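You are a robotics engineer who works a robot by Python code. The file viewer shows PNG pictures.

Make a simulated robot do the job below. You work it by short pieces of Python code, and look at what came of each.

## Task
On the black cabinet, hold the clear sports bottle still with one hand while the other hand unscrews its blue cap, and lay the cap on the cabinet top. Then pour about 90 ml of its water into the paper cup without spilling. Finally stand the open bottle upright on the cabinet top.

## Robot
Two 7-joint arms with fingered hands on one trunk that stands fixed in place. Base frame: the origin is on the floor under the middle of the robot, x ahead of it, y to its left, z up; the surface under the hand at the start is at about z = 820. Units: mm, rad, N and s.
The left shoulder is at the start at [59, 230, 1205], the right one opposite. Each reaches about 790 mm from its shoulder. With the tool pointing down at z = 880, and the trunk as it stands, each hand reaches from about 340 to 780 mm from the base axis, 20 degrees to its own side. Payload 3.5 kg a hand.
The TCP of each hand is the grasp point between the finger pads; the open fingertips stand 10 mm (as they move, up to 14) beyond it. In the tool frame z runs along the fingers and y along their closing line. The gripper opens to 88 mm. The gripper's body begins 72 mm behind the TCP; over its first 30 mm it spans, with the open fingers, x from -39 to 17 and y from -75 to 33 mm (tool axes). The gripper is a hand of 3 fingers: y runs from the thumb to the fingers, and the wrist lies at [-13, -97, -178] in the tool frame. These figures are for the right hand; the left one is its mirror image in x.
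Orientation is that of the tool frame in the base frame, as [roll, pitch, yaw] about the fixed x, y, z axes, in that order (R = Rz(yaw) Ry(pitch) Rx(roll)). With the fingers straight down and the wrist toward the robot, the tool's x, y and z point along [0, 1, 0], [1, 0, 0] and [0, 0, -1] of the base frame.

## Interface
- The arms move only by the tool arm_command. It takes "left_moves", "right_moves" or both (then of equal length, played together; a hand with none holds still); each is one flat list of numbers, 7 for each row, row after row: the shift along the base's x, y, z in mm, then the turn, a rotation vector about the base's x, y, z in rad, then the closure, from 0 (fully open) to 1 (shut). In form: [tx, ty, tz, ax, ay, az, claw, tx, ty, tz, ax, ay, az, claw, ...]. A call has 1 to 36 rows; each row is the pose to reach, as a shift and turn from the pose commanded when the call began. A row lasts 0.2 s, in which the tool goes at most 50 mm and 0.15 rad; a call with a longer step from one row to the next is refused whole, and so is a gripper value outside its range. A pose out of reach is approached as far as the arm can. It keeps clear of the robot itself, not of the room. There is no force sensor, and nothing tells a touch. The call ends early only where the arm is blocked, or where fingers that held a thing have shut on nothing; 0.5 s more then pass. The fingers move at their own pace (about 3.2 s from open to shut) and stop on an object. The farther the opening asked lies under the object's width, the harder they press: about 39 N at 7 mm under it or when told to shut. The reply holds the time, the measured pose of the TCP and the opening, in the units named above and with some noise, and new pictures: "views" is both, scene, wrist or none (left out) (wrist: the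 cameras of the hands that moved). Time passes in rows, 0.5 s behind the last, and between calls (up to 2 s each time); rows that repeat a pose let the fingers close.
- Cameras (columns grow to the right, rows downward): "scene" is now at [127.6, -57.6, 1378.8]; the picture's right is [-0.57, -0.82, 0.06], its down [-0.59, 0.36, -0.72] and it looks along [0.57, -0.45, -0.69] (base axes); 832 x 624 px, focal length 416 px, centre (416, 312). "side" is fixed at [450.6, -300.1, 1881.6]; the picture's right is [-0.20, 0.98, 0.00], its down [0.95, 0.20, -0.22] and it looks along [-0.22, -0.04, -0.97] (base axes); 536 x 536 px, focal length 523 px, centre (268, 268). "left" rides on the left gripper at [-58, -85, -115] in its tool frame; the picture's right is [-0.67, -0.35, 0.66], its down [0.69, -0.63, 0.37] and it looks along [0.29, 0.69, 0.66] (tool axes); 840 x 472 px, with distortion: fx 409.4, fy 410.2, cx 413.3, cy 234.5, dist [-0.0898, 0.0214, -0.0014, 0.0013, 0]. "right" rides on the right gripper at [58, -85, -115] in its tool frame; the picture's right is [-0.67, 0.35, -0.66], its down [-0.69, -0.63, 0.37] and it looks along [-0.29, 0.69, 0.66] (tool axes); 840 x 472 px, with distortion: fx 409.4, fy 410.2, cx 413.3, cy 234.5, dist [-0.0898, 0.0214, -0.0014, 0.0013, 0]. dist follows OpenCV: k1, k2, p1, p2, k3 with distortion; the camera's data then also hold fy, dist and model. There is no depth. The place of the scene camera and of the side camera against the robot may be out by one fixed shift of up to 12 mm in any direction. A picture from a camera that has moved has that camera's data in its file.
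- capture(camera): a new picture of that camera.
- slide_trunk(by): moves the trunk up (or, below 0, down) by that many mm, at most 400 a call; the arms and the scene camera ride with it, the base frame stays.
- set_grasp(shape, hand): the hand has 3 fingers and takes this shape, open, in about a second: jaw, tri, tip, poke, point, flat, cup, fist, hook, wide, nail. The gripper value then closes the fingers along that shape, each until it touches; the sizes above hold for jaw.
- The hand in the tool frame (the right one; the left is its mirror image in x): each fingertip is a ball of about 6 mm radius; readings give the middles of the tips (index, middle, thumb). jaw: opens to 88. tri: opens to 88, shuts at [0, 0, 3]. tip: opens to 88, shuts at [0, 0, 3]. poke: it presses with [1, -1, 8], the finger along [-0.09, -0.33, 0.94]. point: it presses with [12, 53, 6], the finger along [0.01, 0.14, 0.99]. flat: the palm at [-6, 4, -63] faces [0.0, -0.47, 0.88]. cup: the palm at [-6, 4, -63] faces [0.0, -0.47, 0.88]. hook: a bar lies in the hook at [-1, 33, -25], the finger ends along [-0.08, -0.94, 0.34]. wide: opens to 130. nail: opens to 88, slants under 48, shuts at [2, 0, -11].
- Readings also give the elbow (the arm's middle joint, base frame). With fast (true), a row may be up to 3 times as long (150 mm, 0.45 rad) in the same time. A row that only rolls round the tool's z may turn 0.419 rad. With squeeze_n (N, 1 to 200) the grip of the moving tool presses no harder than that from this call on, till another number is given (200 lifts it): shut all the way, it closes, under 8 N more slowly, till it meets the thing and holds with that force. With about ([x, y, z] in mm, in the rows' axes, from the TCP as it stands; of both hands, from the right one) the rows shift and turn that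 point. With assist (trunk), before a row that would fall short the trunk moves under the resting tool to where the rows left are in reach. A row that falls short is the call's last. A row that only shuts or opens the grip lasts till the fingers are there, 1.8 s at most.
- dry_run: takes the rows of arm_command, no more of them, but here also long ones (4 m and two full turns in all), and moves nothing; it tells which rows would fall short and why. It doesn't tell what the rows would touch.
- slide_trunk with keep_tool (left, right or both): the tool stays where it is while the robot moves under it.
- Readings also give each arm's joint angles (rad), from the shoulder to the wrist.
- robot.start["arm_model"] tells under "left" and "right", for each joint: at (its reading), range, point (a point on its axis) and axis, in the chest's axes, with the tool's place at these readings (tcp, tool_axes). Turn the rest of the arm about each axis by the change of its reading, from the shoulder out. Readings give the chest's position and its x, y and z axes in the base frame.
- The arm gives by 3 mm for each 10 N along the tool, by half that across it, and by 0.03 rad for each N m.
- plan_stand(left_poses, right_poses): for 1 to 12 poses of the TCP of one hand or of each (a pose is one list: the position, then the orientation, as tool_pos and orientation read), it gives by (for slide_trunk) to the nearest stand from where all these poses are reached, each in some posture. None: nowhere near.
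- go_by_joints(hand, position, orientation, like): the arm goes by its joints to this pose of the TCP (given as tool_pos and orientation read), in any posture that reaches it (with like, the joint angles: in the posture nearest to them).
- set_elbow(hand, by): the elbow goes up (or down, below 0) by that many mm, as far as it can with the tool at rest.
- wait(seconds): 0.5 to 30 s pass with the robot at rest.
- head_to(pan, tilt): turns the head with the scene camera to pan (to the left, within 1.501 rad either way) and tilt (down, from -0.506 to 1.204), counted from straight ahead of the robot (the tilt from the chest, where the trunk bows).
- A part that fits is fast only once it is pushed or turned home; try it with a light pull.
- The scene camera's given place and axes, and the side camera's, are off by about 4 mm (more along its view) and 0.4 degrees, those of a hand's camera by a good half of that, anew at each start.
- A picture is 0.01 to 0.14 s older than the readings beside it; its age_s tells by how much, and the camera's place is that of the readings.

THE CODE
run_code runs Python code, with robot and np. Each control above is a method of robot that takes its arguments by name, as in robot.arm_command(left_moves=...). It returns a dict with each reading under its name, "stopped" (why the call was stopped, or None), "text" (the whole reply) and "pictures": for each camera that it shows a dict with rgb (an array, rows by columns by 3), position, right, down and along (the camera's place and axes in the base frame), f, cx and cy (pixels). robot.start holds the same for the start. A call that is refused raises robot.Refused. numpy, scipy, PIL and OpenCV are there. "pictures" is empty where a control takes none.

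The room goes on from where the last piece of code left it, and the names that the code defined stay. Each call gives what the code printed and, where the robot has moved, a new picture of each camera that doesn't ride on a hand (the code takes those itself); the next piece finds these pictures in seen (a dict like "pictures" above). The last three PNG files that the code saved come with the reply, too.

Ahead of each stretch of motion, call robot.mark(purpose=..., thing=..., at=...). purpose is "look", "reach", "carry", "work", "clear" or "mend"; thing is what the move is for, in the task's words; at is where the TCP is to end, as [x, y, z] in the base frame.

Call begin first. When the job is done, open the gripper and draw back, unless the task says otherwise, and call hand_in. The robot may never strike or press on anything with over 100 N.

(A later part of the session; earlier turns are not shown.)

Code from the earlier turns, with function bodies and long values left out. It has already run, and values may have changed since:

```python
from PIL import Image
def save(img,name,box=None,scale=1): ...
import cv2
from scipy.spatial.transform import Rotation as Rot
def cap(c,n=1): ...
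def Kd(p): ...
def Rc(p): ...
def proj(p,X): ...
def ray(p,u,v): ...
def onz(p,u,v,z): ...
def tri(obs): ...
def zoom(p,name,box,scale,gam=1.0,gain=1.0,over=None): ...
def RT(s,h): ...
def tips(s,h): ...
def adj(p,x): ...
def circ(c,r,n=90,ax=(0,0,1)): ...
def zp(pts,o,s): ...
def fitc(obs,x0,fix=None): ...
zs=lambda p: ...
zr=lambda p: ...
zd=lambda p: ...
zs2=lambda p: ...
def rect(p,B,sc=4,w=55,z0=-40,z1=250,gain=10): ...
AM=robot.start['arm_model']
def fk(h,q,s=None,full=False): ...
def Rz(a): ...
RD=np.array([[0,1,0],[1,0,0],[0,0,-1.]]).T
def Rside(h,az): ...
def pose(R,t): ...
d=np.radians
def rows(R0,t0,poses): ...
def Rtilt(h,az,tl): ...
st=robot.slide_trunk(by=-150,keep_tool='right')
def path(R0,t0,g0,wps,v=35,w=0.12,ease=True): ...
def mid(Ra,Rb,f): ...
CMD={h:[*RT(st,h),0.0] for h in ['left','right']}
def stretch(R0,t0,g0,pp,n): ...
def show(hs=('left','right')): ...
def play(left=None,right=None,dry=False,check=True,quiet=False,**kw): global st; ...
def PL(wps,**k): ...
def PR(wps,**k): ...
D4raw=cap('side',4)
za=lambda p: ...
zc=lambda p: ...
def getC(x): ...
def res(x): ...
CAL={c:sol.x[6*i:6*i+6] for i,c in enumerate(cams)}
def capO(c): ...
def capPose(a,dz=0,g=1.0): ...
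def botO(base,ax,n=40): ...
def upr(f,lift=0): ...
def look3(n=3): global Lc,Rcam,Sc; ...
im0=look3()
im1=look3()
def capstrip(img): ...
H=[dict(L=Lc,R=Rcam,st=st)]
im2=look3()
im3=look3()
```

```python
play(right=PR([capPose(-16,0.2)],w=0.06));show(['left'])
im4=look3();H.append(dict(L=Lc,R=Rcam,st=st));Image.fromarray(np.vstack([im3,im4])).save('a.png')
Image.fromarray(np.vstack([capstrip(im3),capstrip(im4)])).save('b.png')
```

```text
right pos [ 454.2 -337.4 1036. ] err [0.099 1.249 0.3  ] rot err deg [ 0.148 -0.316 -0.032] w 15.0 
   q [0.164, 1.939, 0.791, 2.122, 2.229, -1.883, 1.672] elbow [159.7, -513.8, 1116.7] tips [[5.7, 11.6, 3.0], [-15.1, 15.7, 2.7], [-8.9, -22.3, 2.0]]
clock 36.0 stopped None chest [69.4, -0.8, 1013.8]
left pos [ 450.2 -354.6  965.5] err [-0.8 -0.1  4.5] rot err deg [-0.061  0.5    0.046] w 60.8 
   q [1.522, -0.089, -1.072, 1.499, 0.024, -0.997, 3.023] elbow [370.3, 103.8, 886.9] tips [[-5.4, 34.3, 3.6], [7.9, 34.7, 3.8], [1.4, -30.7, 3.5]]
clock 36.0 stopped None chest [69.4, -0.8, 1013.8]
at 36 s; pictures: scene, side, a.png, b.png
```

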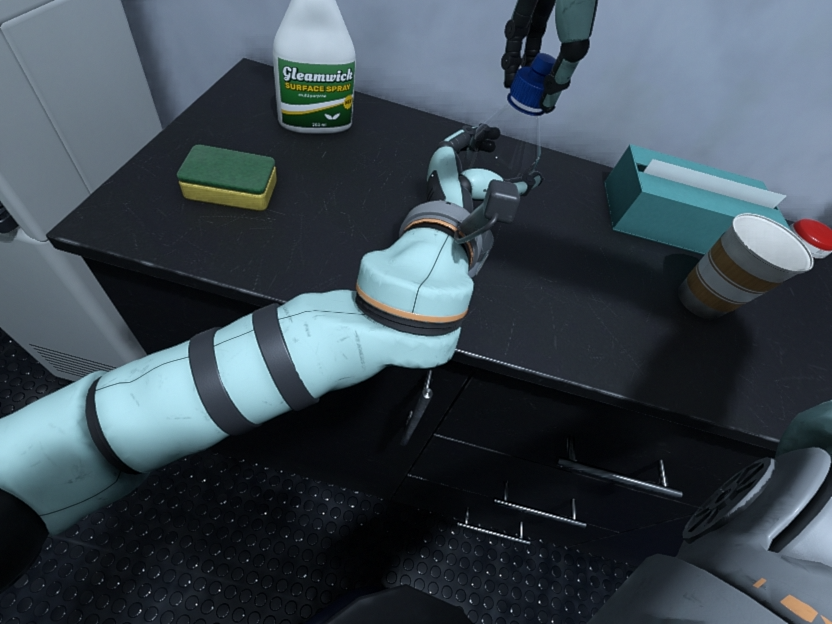

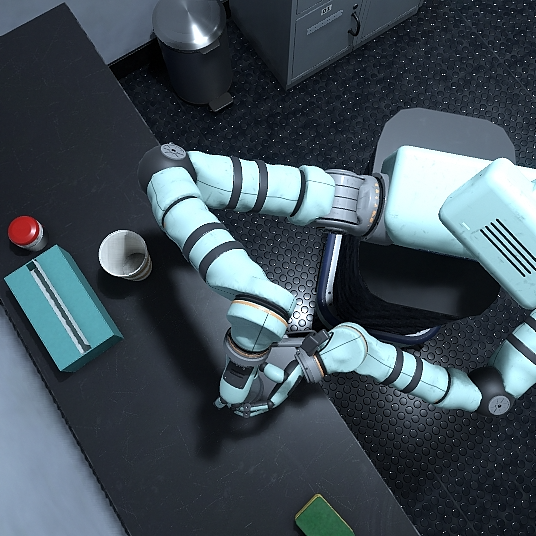

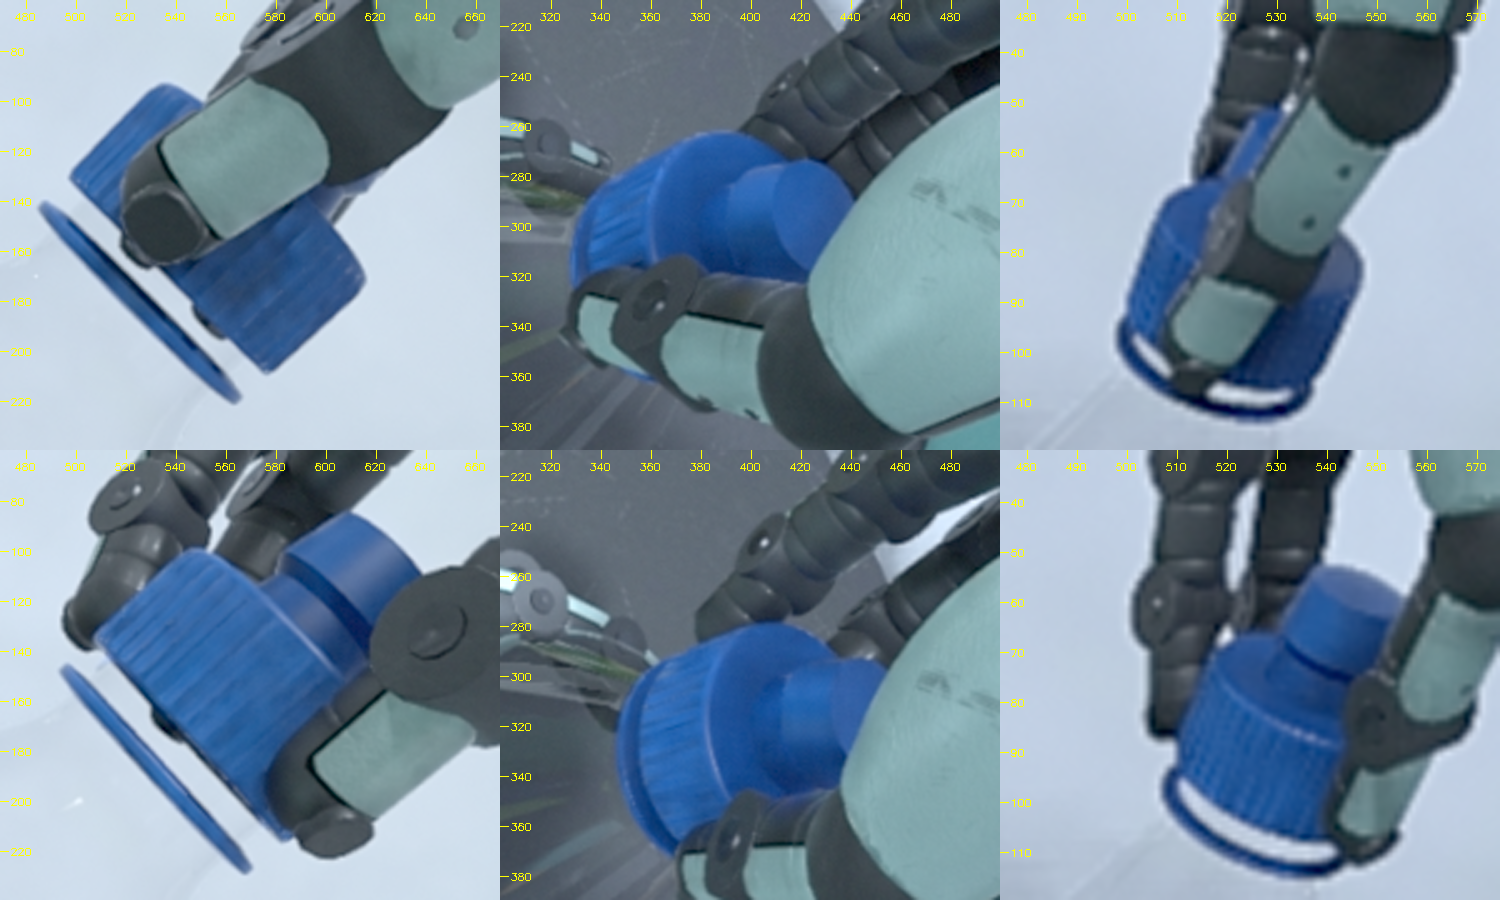

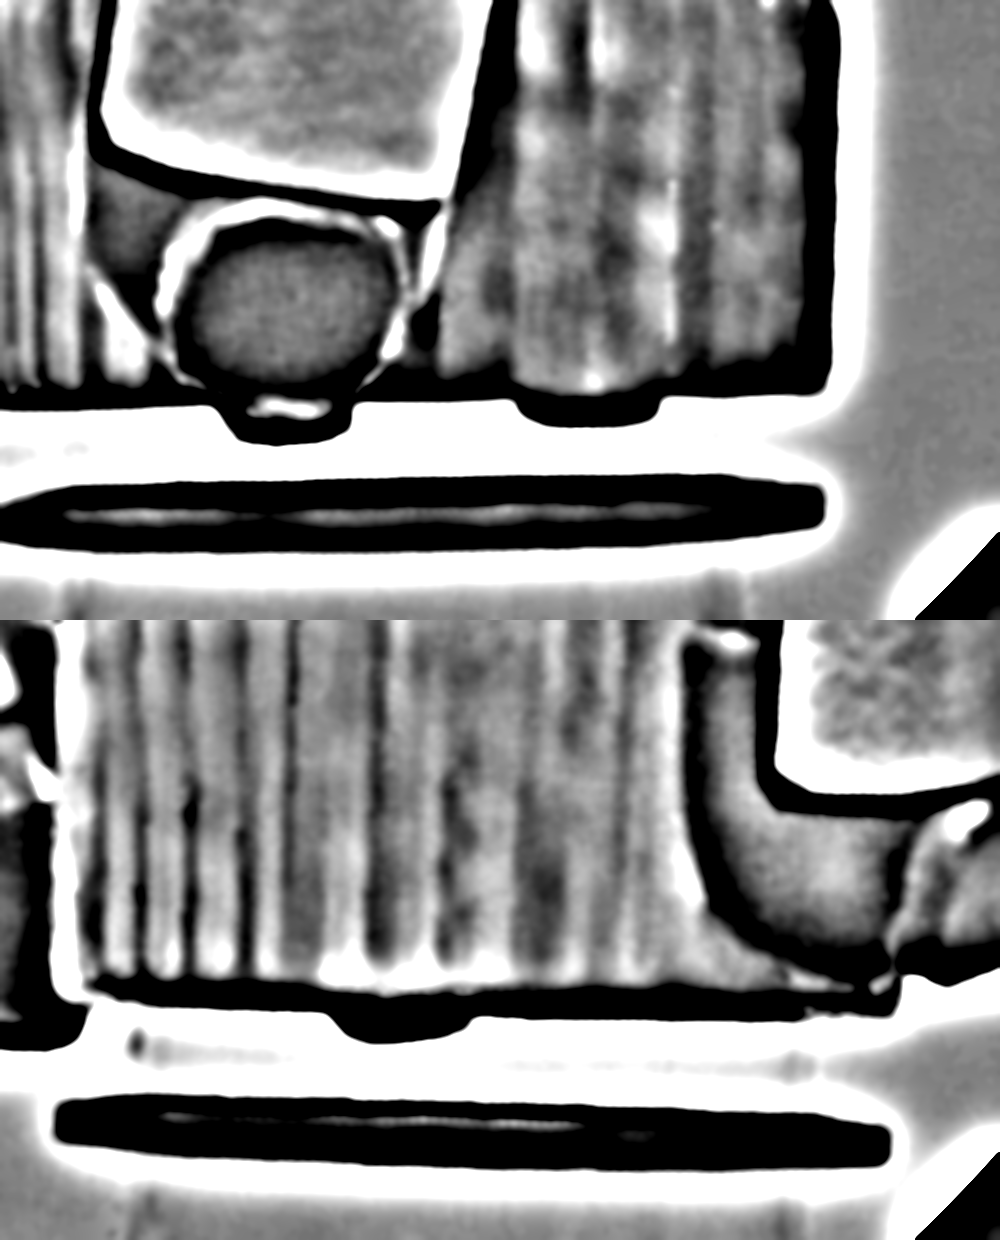

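```python
OFF=np.array([-2.0,-2.0,0])
play(right=PR([capPose(a,0.2+0.8*(a+16)/78) for a in [10,36,62]],w=0.12),squeeze_n=12);show(['left'])
im5=look3();H.append(dict(L=Lc,R=Rcam,st=st));Image.fromarray(np.vstack([im4,im5])).save('a.png')
Image.fromarray(np.vstack([capstrip(im4),capstrip(im5)])).save('b.png');print([l for l in st['text'].split('\n') if 'allow' in l])
```

```text
right pos [ 452.1 -337.1 1037.6] err [0.819 0.353 1.1  ] rot err deg [-0.107 -0.008  0.006] w 22.4 
   q [0.646, 1.874, 0.185, 1.789, 2.857, -1.7, -0.052] elbow [169.2, -519.4, 1098.9] tips [[6.5, 16.3, 3.8], [-10.5, 15.9, 3.6], [0.8, -24.1, 3.1]]
clock 39.3 stopped None chest [70.3, -1.0, 1013.7]
left pos [ 451.3 -352.1  964.4] err [0.3 2.4 3.4] rot err deg [-0.149  0.421  0.275] w 60.3 
   q [1.517, -0.086, -1.072, 1.506, 0.021, -0.998, 3.025] elbow [370.9, 104.4, 882.2] tips [[-5.4, 34.3, 3.6], [7.9, 34.7, 3.8], [-1.1, -30.9, 2.7]]
clock 39.3 stopped None chest [70.3, -1.0, 1013.7]
["right joints allow a turn about the tool's z of: [2.618, 0.0]"]
at 39 s; pictures: scene, side, a.png, b.png
```

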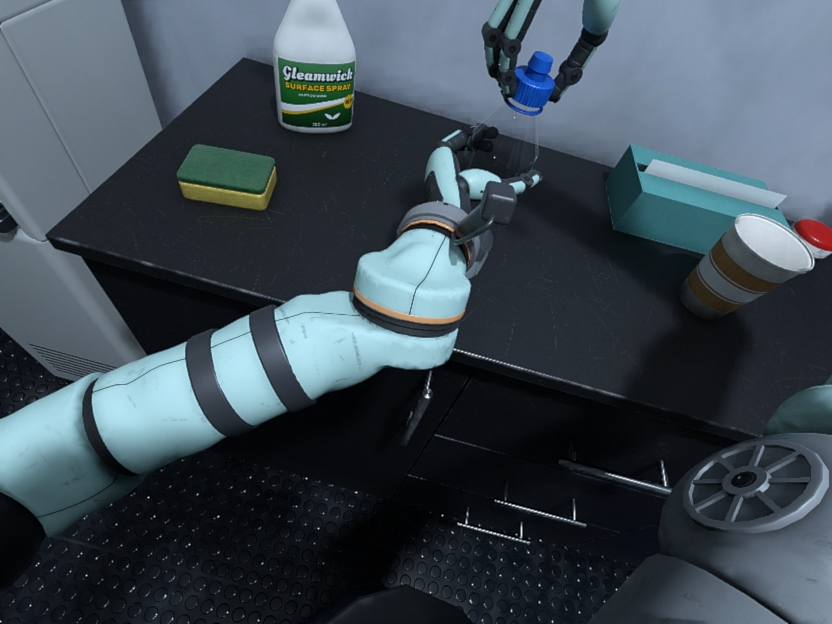

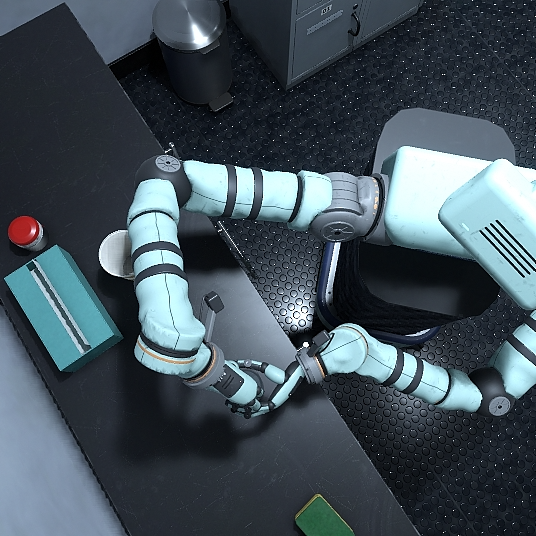

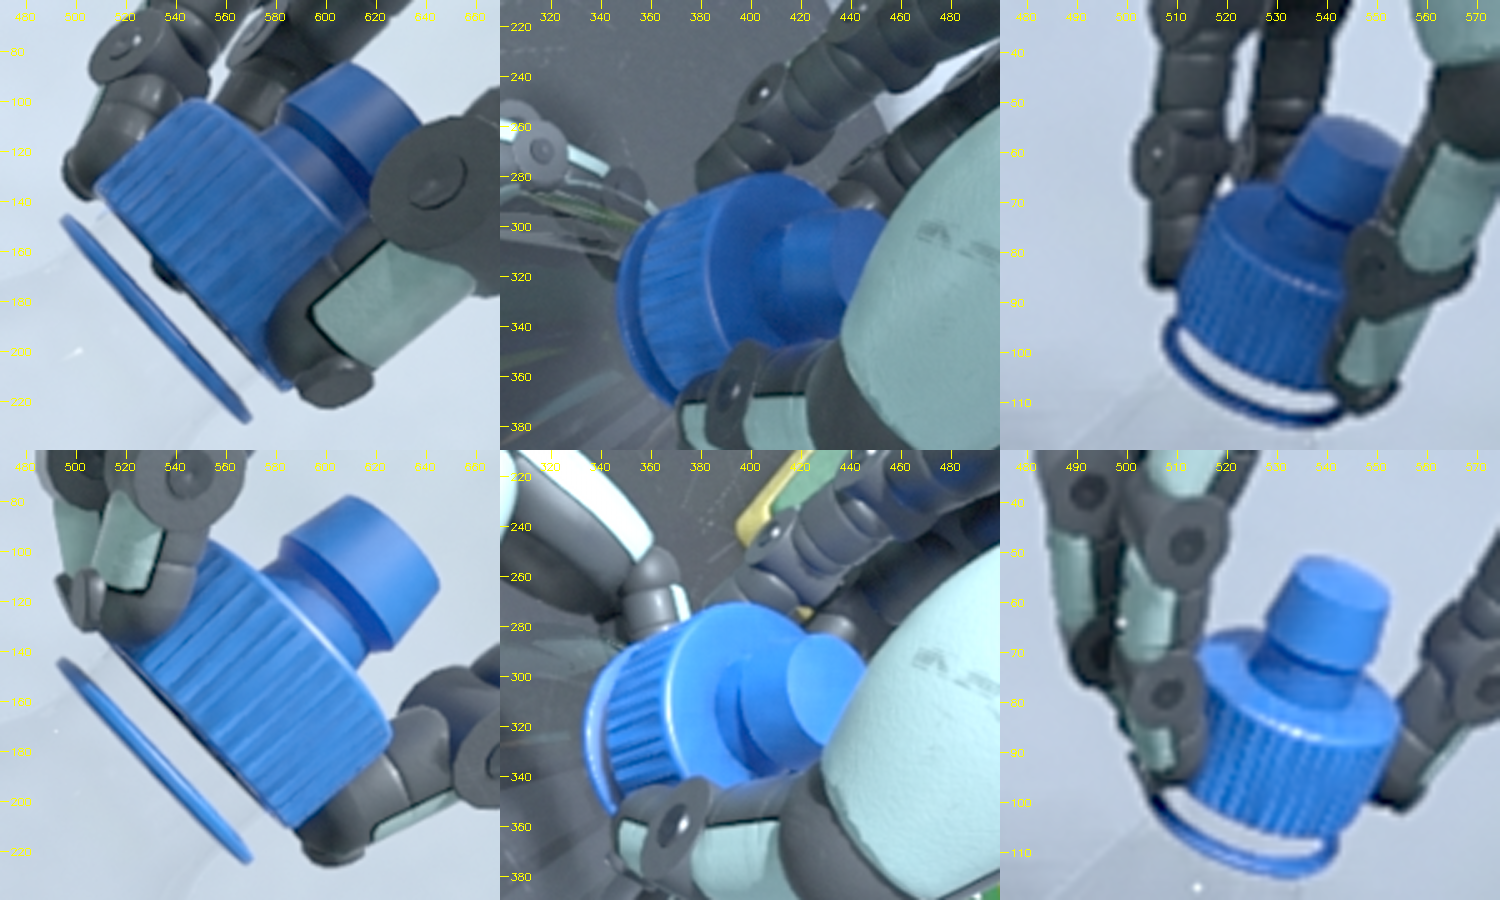

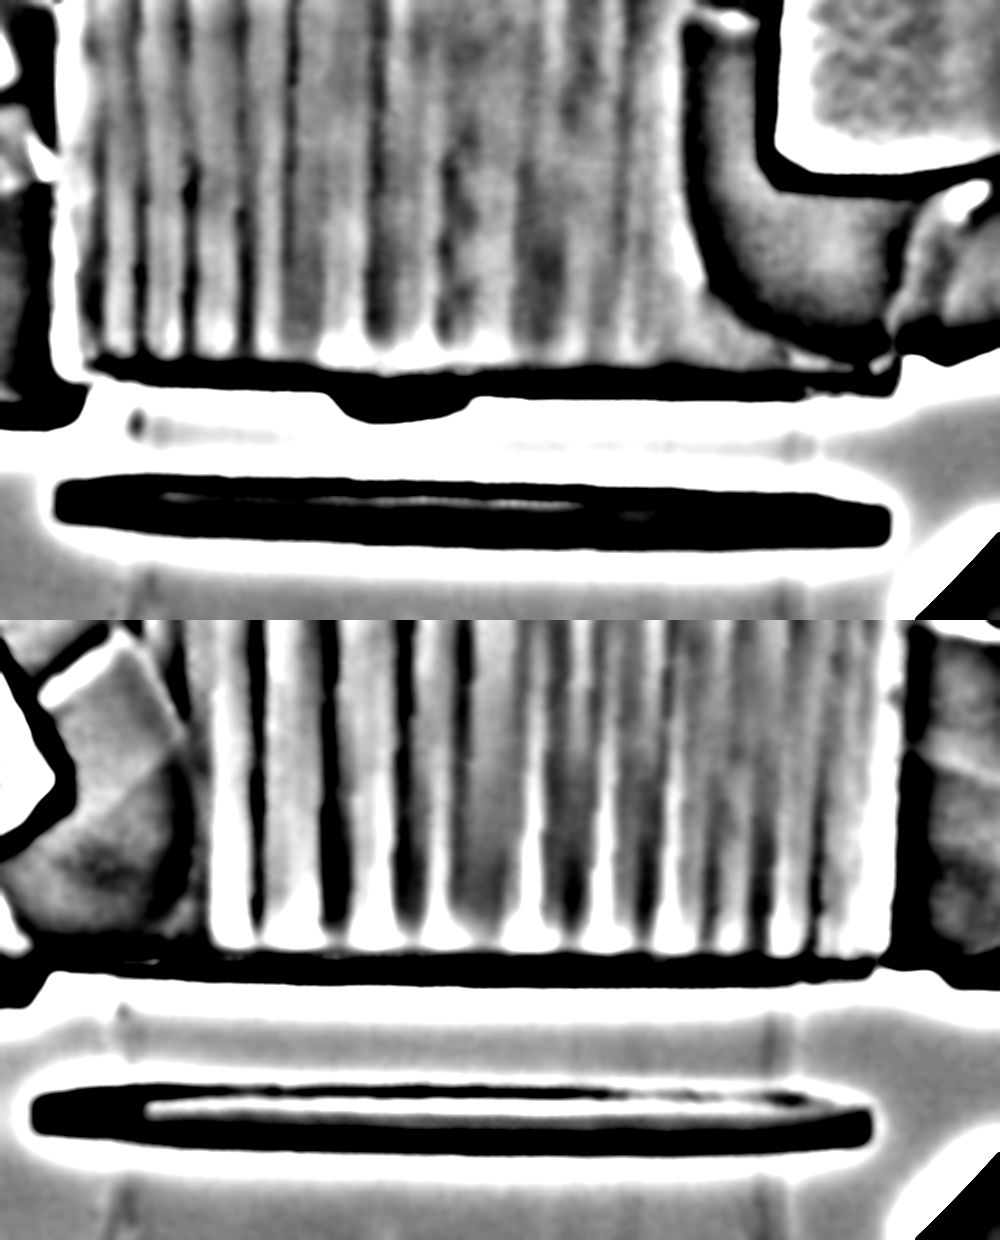

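```python
def stroke(z0,pull=1.5,a1=62):
    R,t,_=CMD['right']
    back=[(R,t,0.42)]+path(R,t,0.42,[capPose(a,z0,0.42) for a in [25,-10,-45,-80]],w=0.14)+[capPose(-80,z0,1.0)]
    play(right=back,quiet=True);print(st['right_fingertips'],st['right_width'])
    play(right=PR([capPose(a,z0+(1.26+pull)*(a+80)/142) for a in np.linspace(-80,a1,5)[1:]],w=0.13));show(['left'])
robot.mark(purpose='work',thing='blue cap',at=list(capPose(62,4)[1]))
stroke(1.0)
im6=look3();H.append(dict(L=Lc,R=Rcam,st=st));Image.fromarray(np.vstack([im5,im6])).save('a.png')
Image.fromarray(np.vstack([capstrip(im5),capstrip(im6)])).save('b.png')
```

```text
[[5.7, 16.4, 4.2], [-9.5, 17.1, 2.8], [0.0, -22.8, 1.9]] 27.0
right pos [ 451.6 -337.1 1038. ] err [ 0.319  0.353 -1.26 ] rot err deg [ 0.104 -0.121 -0.281] w 26.1 
   q [0.674, 1.845, 0.182, 1.791, 2.845, -1.726, -0.019] elbow [172.5, -525.8, 1090.2] tips [[4.6, 17.5, 2.0], [-9.3, 17.1, 3.6], [-0.9, -23.4, 2.4]]
clock 52.6 stopped None chest [69.9, -1.1, 1014.1]
left pos [ 452.2 -353.1  965. ] err [1.2 1.4 4. ] rot err deg [-0.07   0.325  0.218] w 58.4 
   q [1.517, -0.086, -1.072, 1.503, 0.017, -0.993, 3.025] elbow [369.7, 107.1, 887.6] tips [[-5.4, 34.3, 3.6], [7.9, 34.7, 3.8], [-1.1, -30.9, 2.7]]
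clock 52.6 stopped None chest [69.9, -1.1, 1014.1]
at 53 s; pictures: scene, side, a.png, b.png
```

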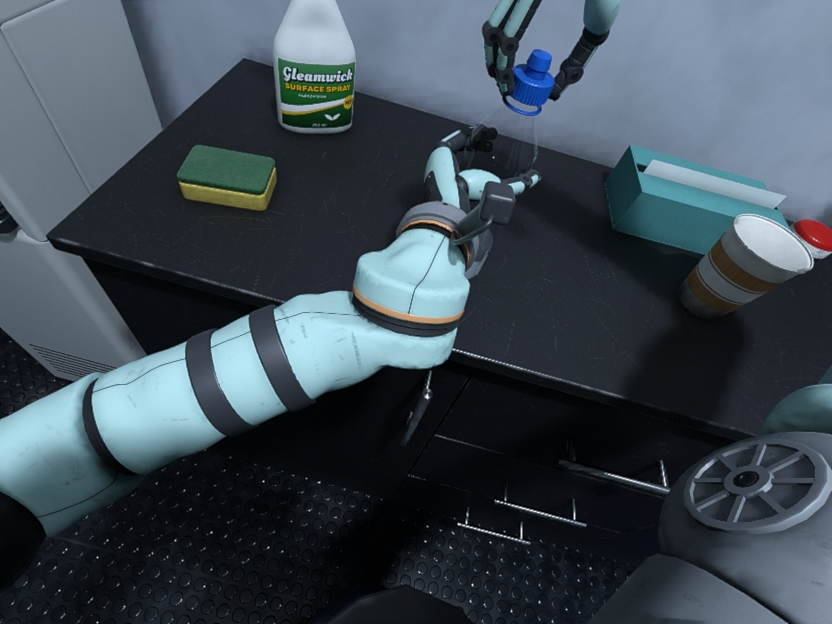

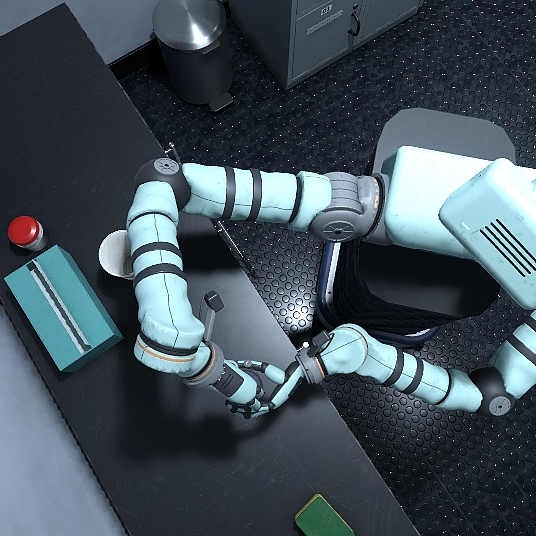

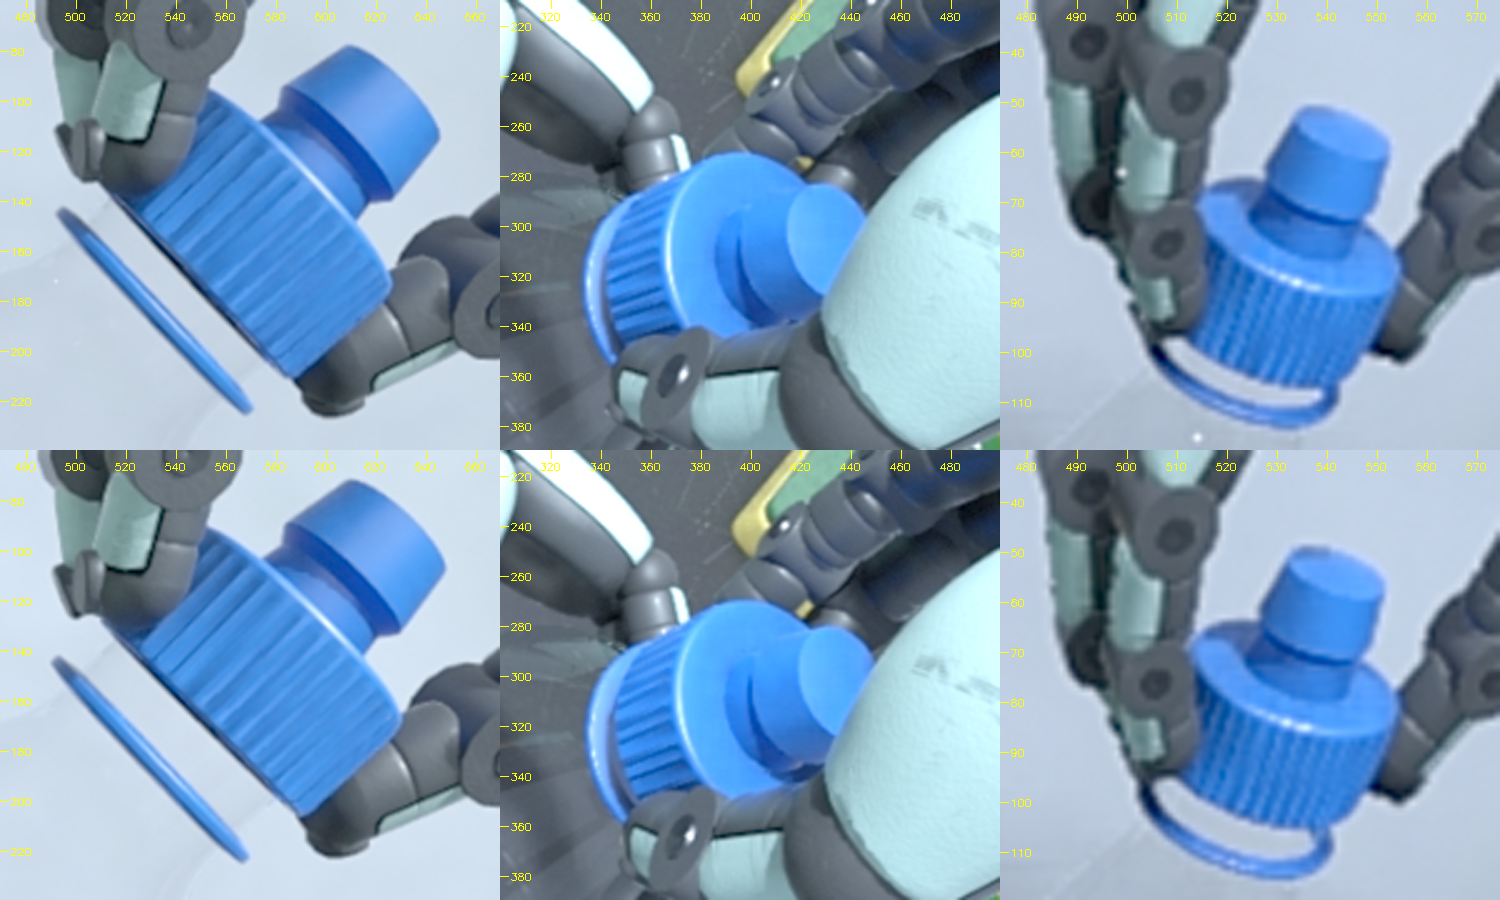

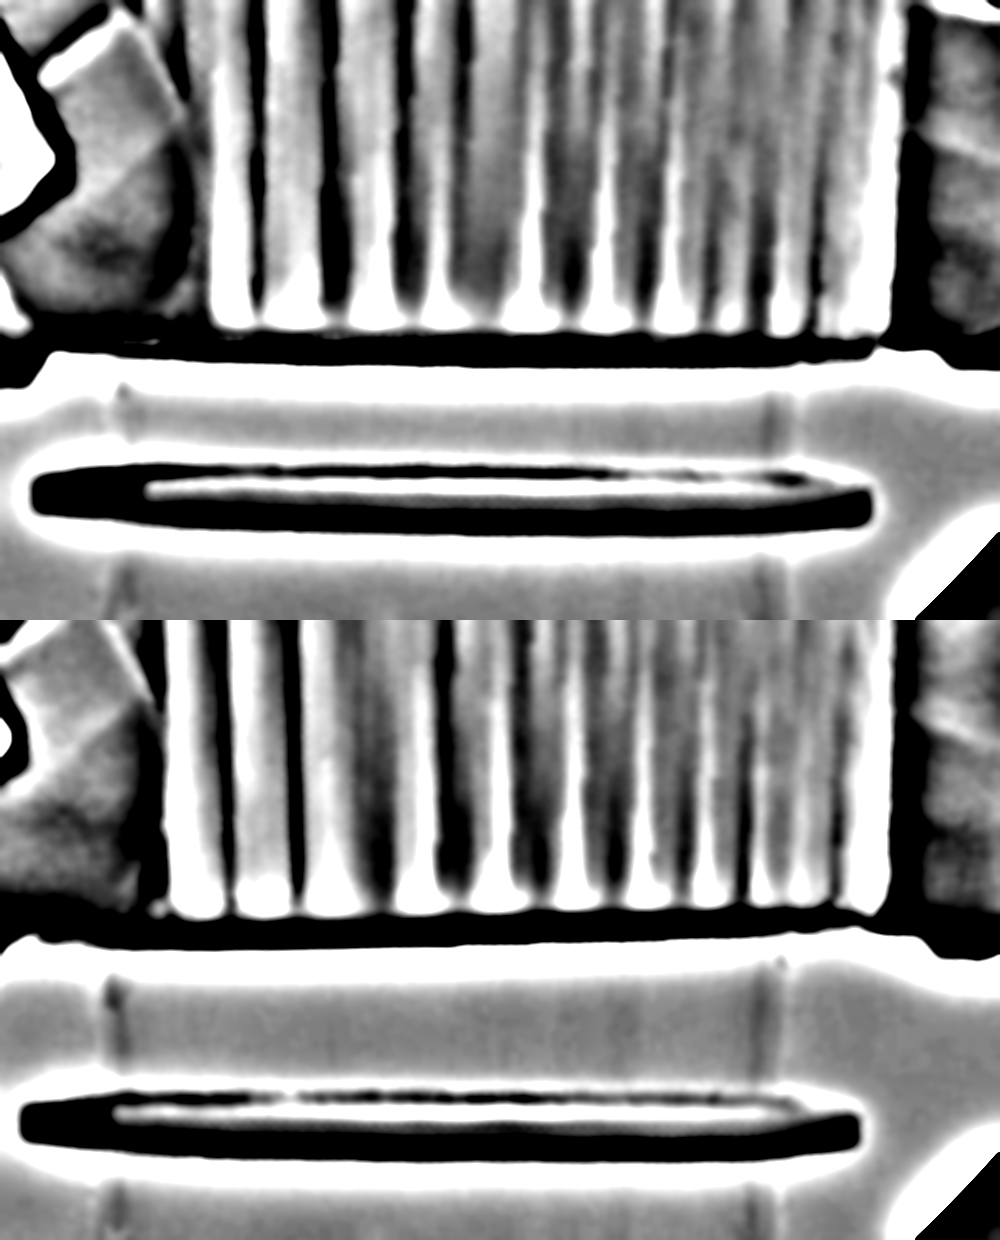

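```python
R,t,_=CMD['right']
play(right=[(R,t+[0,0,2],1),(R,t+[0,0,4],1)]);show(['left'])
im7=look3();Image.fromarray(np.vstack([im6,im7])).save('a.png')
```

```text
right pos [ 450.7 -339.  1041.1] err [-0.581 -1.547 -2.16 ] rot err deg [ 0.104 -0.121 -0.281] w 26.1 
   q [0.714, 1.841, 0.159, 1.785, 2.854, -1.751, 0.002] elbow [175.0, -521.6, 1089.5] tips [[4.6, 17.5, 2.0], [-9.3, 17.1, 3.6], [-0.9, -23.4, 2.4]]
clock 53.5 stopped None chest [70.2, -1.1, 1013.8]
left pos [ 452.2 -353.3  965. ] err [1.2 1.2 4. ] rot err deg [-0.254  0.368  0.103] w 58.4 
   q [1.517, -0.086, -1.072, 1.503, 0.019, -0.995, 3.023] elbow [369.6, 104.1, 887.5] tips [[-5.4, 34.3, 3.6], [7.9, 34.7, 3.8], [-1.1, -30.9, 2.7]]
clock 53.5 stopped None chest [70.2, -1.1, 1013.8]
at 53 s; pictures: scene, side, a.png
```

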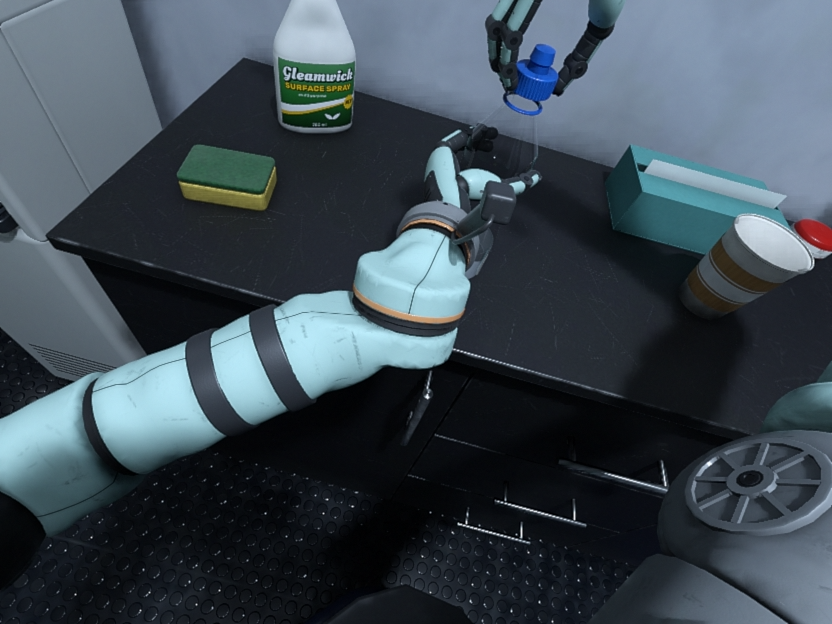

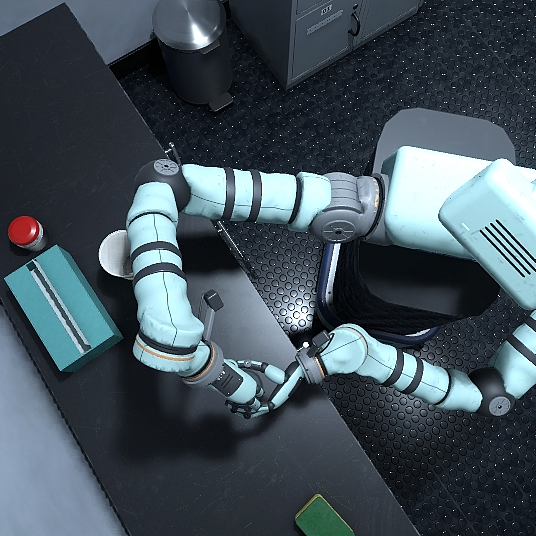

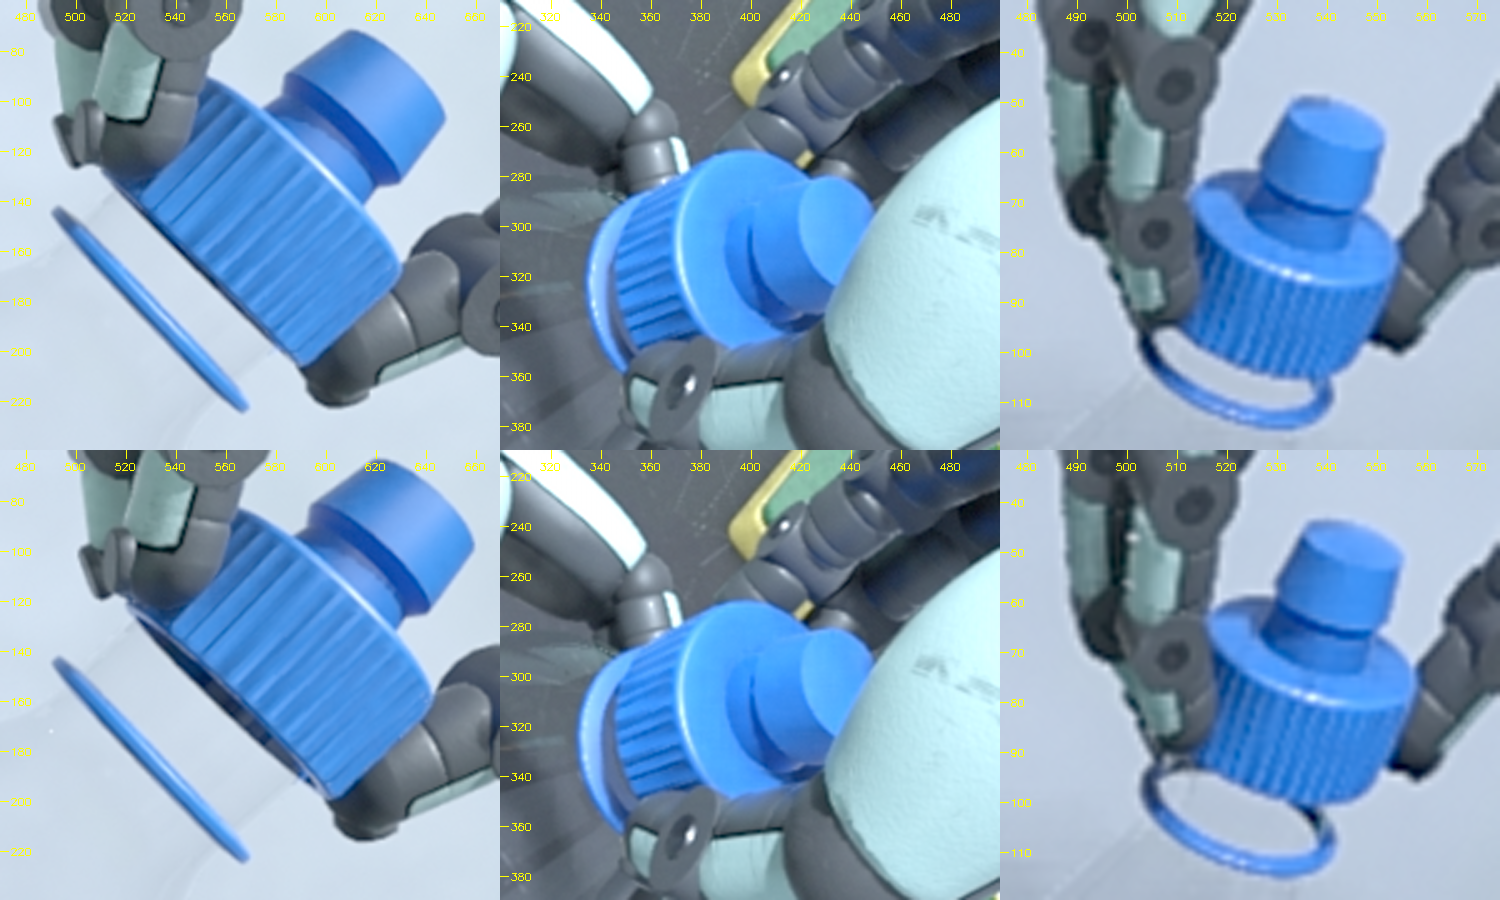

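```python
R,t,_=CMD['right']
CP=np.array([522,-445,830.]);Rp=Rz(d(35))@RD
pp=PR([(R,t+[0,0,28],1),(Rz(d(50))@RD,[495,-410,1050],1),(Rp,CP+[0,0,90],1),(Rp,CP+[0,0,12],1)],v=32)
print(len(pp),play(right=pp,dry=True))
CUP=np.array([262,-613,933.])
Bp=np.array([452,-340.,908])
for az in [15,30,45,60]:
    Rg=Rside('right',d(az))
    w=[(R,t+[0,0,28],1),(Rp,CP,1),(Rp,CP+[0,0,100],0),(mid(Rp,Rg,.5),[420,-440,950],0),(Rg,Bp-Rg[:,2]*80,0),(Rg,Bp+Rg[:,2]*8,0),(Rg,Bp+[0,0,120],0),(Rside('right',d(10)),[150,-600,1030],0),(Rtilt('right',d(10),d(45)),[160,-630,1010],0),(Rtilt('right',d(10),d(100)),[140,-635,1000],0)]
    print(az,play(right=w,dry=True).split('\n')[0])
    print(robot.plan_stand(right_poses=[pose(a,b) for a,b,c in w[4:]])['text'])
```

```text
13 every row is in reach
right fingertips at the last pose, as now bent (base frame): [[534.0, -431.0, 838.0], [541.0, -443.0, 837.0], [503.0, -460.0, 839.0]]
15 right hand would fall short: row 5, 6, 7, 8, 9, 10 (row 5: joint 4 at its end (1 is at the shoulder); short by 61.0 mm and 0.716 rad; another posture of the arm reaches the last pose; with assist the robot looks for a place from which the rows are in reach)
by: 200.0
30 right hand would fall short: row 5, 6, 7, 8, 9, 10 (row 5: joint 4 at its end (1 is at the shoulder); short by 25.0 mm and 0.332 rad; another posture of the arm reaches the last pose; with assist the robot looks for a place from which the rows are in reach)
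by: 100.0
45 right hand would fall short: row 7, 8, 9, 10 (row 7: joint 4 at its end (1 is at the shoulder); short by 105.0 mm and 0.0 rad; another posture of the arm reaches the last pose; with assist the robot looks for a place from which the rows are in reach)
by: 100.0
60 every row is in reach
by: 0.0
at 53 s; pictures: scene, side
```

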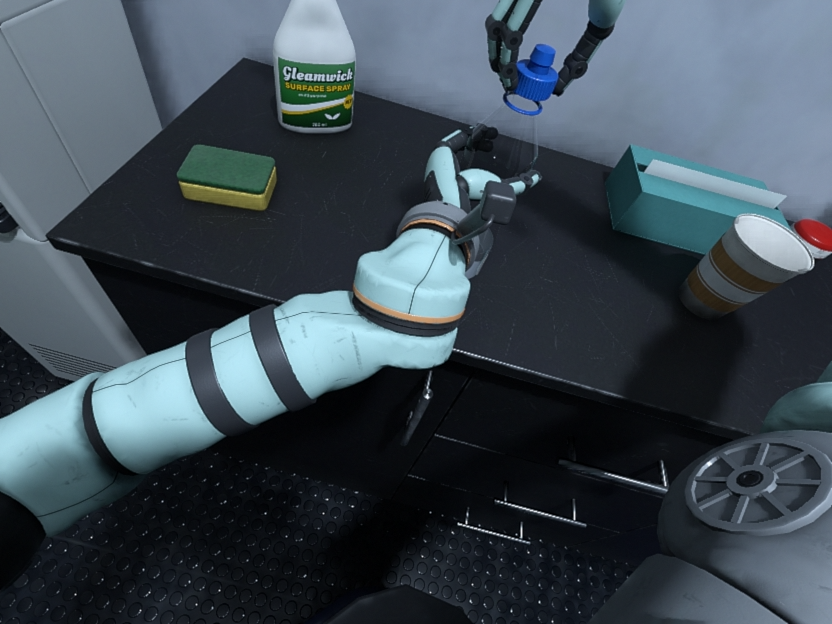

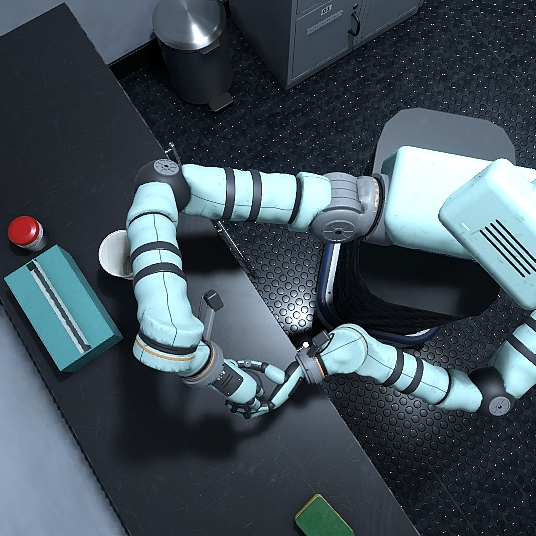

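```python
R,t,_=CMD['right']
CP=np.array([400,-480,831.]);Rp=Rz(d(-15))@RD
pp=PR([(R,t+[0,0,26],1)],v=13)[:-1]
pp+=path(*pp[-1],[(Rz(d(40))@RD,[435,-410,1062],1),(Rz(d(0))@RD,CP+[0,0,120],1),(Rp,CP+[0,0,10],1)],v=32)
robot.mark(purpose='carry',thing='blue cap',at=list(CP))
play(right=pp)
look3()
Lopen=adj(cap('left',20),CAL['left']);Sopen=adj(cap('scene',20),CAL['scene'])
zoom(Rcam,'b.png',(0,0,840,472),1.5,0.7,1.3)
Bc=np.array([452.3,-340.3,820.5])
def rect2(p,B,sc=10,w=40,z0=140,z1=235,gain=14):
    dd=B[:2]-p['position'][:2];dd/=np.linalg.norm(dd);s=np.array([dd[1],-dd[0],0])
    xs=np.arange(-w,w,1/sc);zz=np.arange(z1,z0,-1/sc)
    X=B+xs[None,:,None]*s+zz[:,None,None]*np.array([0,0,1.])
    q=proj(p,X.reshape(-1,3)).reshape(len(zz),len(xs),2).astype(np.float32)
    a=cv2.remap(p['rgb'].mean(2).astype(np.float32),q[...,0],q[...,1],cv2.INTER_CUBIC)
    a=np.clip(128+100*np.arctan((a-np.median(a[:len(a)//2]))*gain/100),0,255).astype(np.uint8);a=np.ascontiguousarray(np.dstack([a]*3))
    for z in range(z0//10*10,z1,10):
        y=int((z1-z)*sc);cv2.putText(a,str(z),(0,y+4),0,.4,(255,255,0),1)
        for x in range(-40,41,10): cv2.circle(a,(int((x+w)*sc),y),1,(255,0,0),-1)
    return a
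Image.fromarray(np.hstack([rect2(Lopen,Bc),rect2(Sopen,Bc)])).save('a.png')
zoom(Sc,'c.png',(520,150,700,330),5,0.7,1.3)
```

```text
right pos [ 399.1 -480.8  924.5] err [-0.9 -0.8 83.5] rot err deg [-0.177 -0.354 10.715] w 27.3 
   q [0.087, 1.155, 0.997, 2.162, 2.11, -2.22, 1.084] elbow [104.4, -523.1, 894.7] tips [[5.3, 17.0, 3.1], [-9.3, 17.1, 3.6], [-0.9, -23.4, 2.4]]
clock 57.8 stopped stopped in row 16 (right hand): the arm was blocked; the commanded pose is now the measured one chest [70.2, -3.0, 1011.1]
clock: 57.8
left_tool_pos: [452.6, -353.4, 965.1]
left_orientation: [-1.424, 1.562, -2.992]
left_width: 57.5
left_shape: jaw
left_fingertips: [[-5.4, 34.3, 3.6], [7.9, 34.7, 3.8], [0.2, -30.6, 2.4]]
left_joint angles: [1.522, -0.086, -1.068, 1.506, 0.028, -1.0, 3.018]
left_elbow: [376.0, 103.5, 884.2]
right_tool_pos: [399.1, -480.8, 924.5]
right_orientation: [3.135, 0.002, 1.496]
right_width: 27.3
right_shape: jaw
right_fingertips: [[5.3, 17.0, 3.1], [-9.3, 17.1, 3.6], [-0.9, -23.4, 2.4]]
right_joint angles: [0.087, 1.155, 0.997, 2.162, 2.11, -2.22, 1.084]
right_elbow: [104.4, -523.1, 894.7]
right joints allow a turn about the tool's z of: [1.396, -1.222]
trunk travel left (down, up): [-101.0, 353.0]
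chest position: [70.2, -3.0, 1011.1]
chest axes: [[0.9459, 0.0007, -0.3244], [0.0, 1.0, 0.0021], [0.3244, -0.002, 0.9459]]
head pan, tilt: [-0.613, 0.668]
stopped in row 16 (right hand): the arm was blocked; the commanded pose is now the measured one
Traceback (most recent call last):
  File "code34", line 7, in <module>
    play(right=pp)
    ~~~~^^^^^^^^^^
  File "code13", line 22, in play
    if st['stopped']: print(st['text']);raise RuntimeError('stopped')
                                        ^^^^^^^^^^^^^^^^^^^^^^^^^^^^^
RuntimeError: stopped
at 58 s; pictures: scene, side
```

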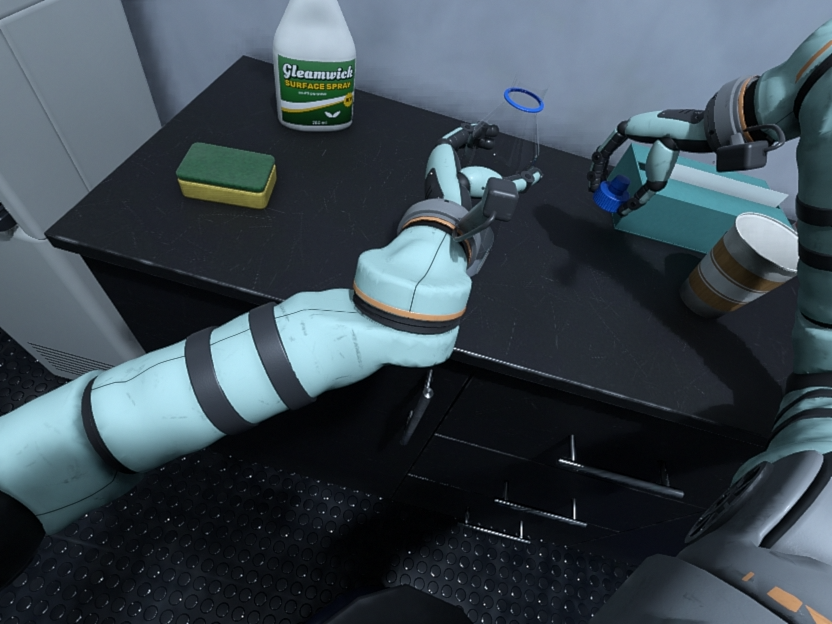

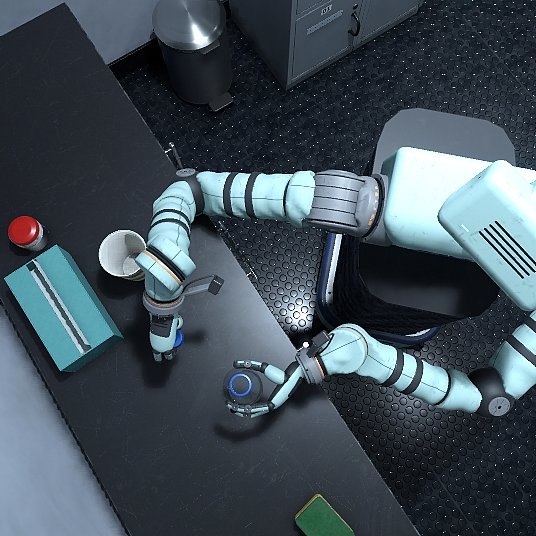

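```python
CMD['right']=[*RT(st,'right'),1.0]
def jac(h,q,s):
    R,t=fk(h,q,s);J=np.zeros((6,7))
    for i in range(7):
        q2=np.array(q,float);q2[i]+=1e-5;R2,t2=fk(h,q2,s);J[:,i]=np.r_[(t2-t)/1000,Rot.from_matrix(R2@R.T).as_rotvec()]/1e-5
    return R,t,J
def simq(h,q,pp,s,kb=0.0,qref=None):
    q=np.array(q,float);rg=np.array(AM[h]['range']);out=[]
    qref=rg.mean(1) if qref is None else qref
    for Rg,tg,_ in pp:
        for it in range(8):
            R,t,J=jac(h,q,s);e=np.r_[(tg-t)/1000,Rot.from_matrix(Rg@R.T).as_rotvec()]*(0.4 if it<4 else 1)
            fr=np.ones(7,bool)
            for k in range(3):
                Jf=J*fr;Ji=Jf.T@np.linalg.inv(Jf@Jf.T+1e-5*np.eye(6));dq=Ji@e+(np.diag(fr*1.)-Ji@Jf)@(kb*(qref-q))
                bad=((q+dq>rg[:,1])|(q+dq<rg[:,0]))&fr
                if not bad.any():break
                fr&=~bad
            q=np.clip(q+dq,rg[:,0],rg[:,1])
        R,t,pts=fk(h,q,s,True);out.append((q.copy(),pts,np.linalg.norm(t-tg)))
    return out
q0=[0.714, 1.841, 0.159, 1.785, 2.854, -1.751, 0.002]
k=[i for i,x in enumerate(pp) if x[1][2]>924][-1]
for kb in [0,0.003,0.01,0.03]:
    o=simq('right',q0,pp[:k+1]+[tuple(CMD['right'])],st,kb);print(kb,o[-1][0],o[-1][1][3])
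print(st['right_joint angles'],len(pp))
o=simq('right',q0,pp,st,0.01);print([x[1][3].round() for x in o[-6:]])
Dn=cap('side',6);Lopen=adj(cap('left',20),CAL['left']);Sopen=adj(cap('scene',20),CAL['scene'])
Image.fromarray(np.hstack([zoom(D4raw,None,(0,200,180,380),4),zoom(Dn,None,(0,200,180,380),4)])).save('b.png')
Bc=np.array([452.3,-340.3,820.5])
def rect2(p,B,sc=10,w=40,z0=140,z1=235,gain=14):
    dd=B[:2]-p['position'][:2];dd/=np.linalg.norm(dd);s=np.array([dd[1],-dd[0],0])
    xs=np.arange(-w,w,1/sc);zz=np.arange(z1,z0,-1/sc)
    X=B+xs[None,:,None]*s+zz[:,None,None]*np.array([0,0,1.])
    q=proj(p,X.reshape(-1,3)).reshape(len(zz),len(xs),2).astype(np.float32)
    a=cv2.remap(p['rgb'].mean(2).astype(np.float32),q[...,0],q[...,1],cv2.INTER_CUBIC)
    a=np.clip(128+100*np.arctan((a-np.median(a[:len(a)//2]))*gain/100),0,255).astype(np.uint8);a=np.ascontiguousarray(np.dstack([a]*3))
    for z in range(z0//10*10,z1,10):
        y=int((z1-z)*sc);cv2.putText(a,str(z),(0,y+4),0,.4,(255,255,0),1)
        for x in range(-40,41,10): cv2.circle(a,(int((x+w)*sc),y),1,(255,0,0),-1)
    return a
Image.fromarray(np.hstack([rect2(Lopen,Bc),rect2(Sopen,Bc)])).save('a.png')
```

```text
0 [ 0.158  1.111  0.976  2.166  2.131 -2.317  1.123] [ 118.28  -520.42   882.065]
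0.003 [ 0.01   1.181  1.007  2.16   2.062 -2.106  1.026] [  93.326 -529.336  907.211]
0.01 [-0.189  1.26   1.069  2.153  2.008 -1.877  0.934] [  67.076 -535.874  941.552]
0.03 [-0.357  1.312  1.135  2.147  1.981 -1.715  0.876] [  50.459 -537.741  969.707]
[0.087, 1.155, 0.997, 2.162, 2.11, -2.22, 1.084] 18
[array([  90., -540.,  952.]), array([  76., -537.,  944.]), array([  63., -534.,  934.]), array([  52., -529.,  923.]), array([  44., -526.,  917.]), array([  40., -526.,  920.])]
at 58 s; pictures: b.png, a.png
```

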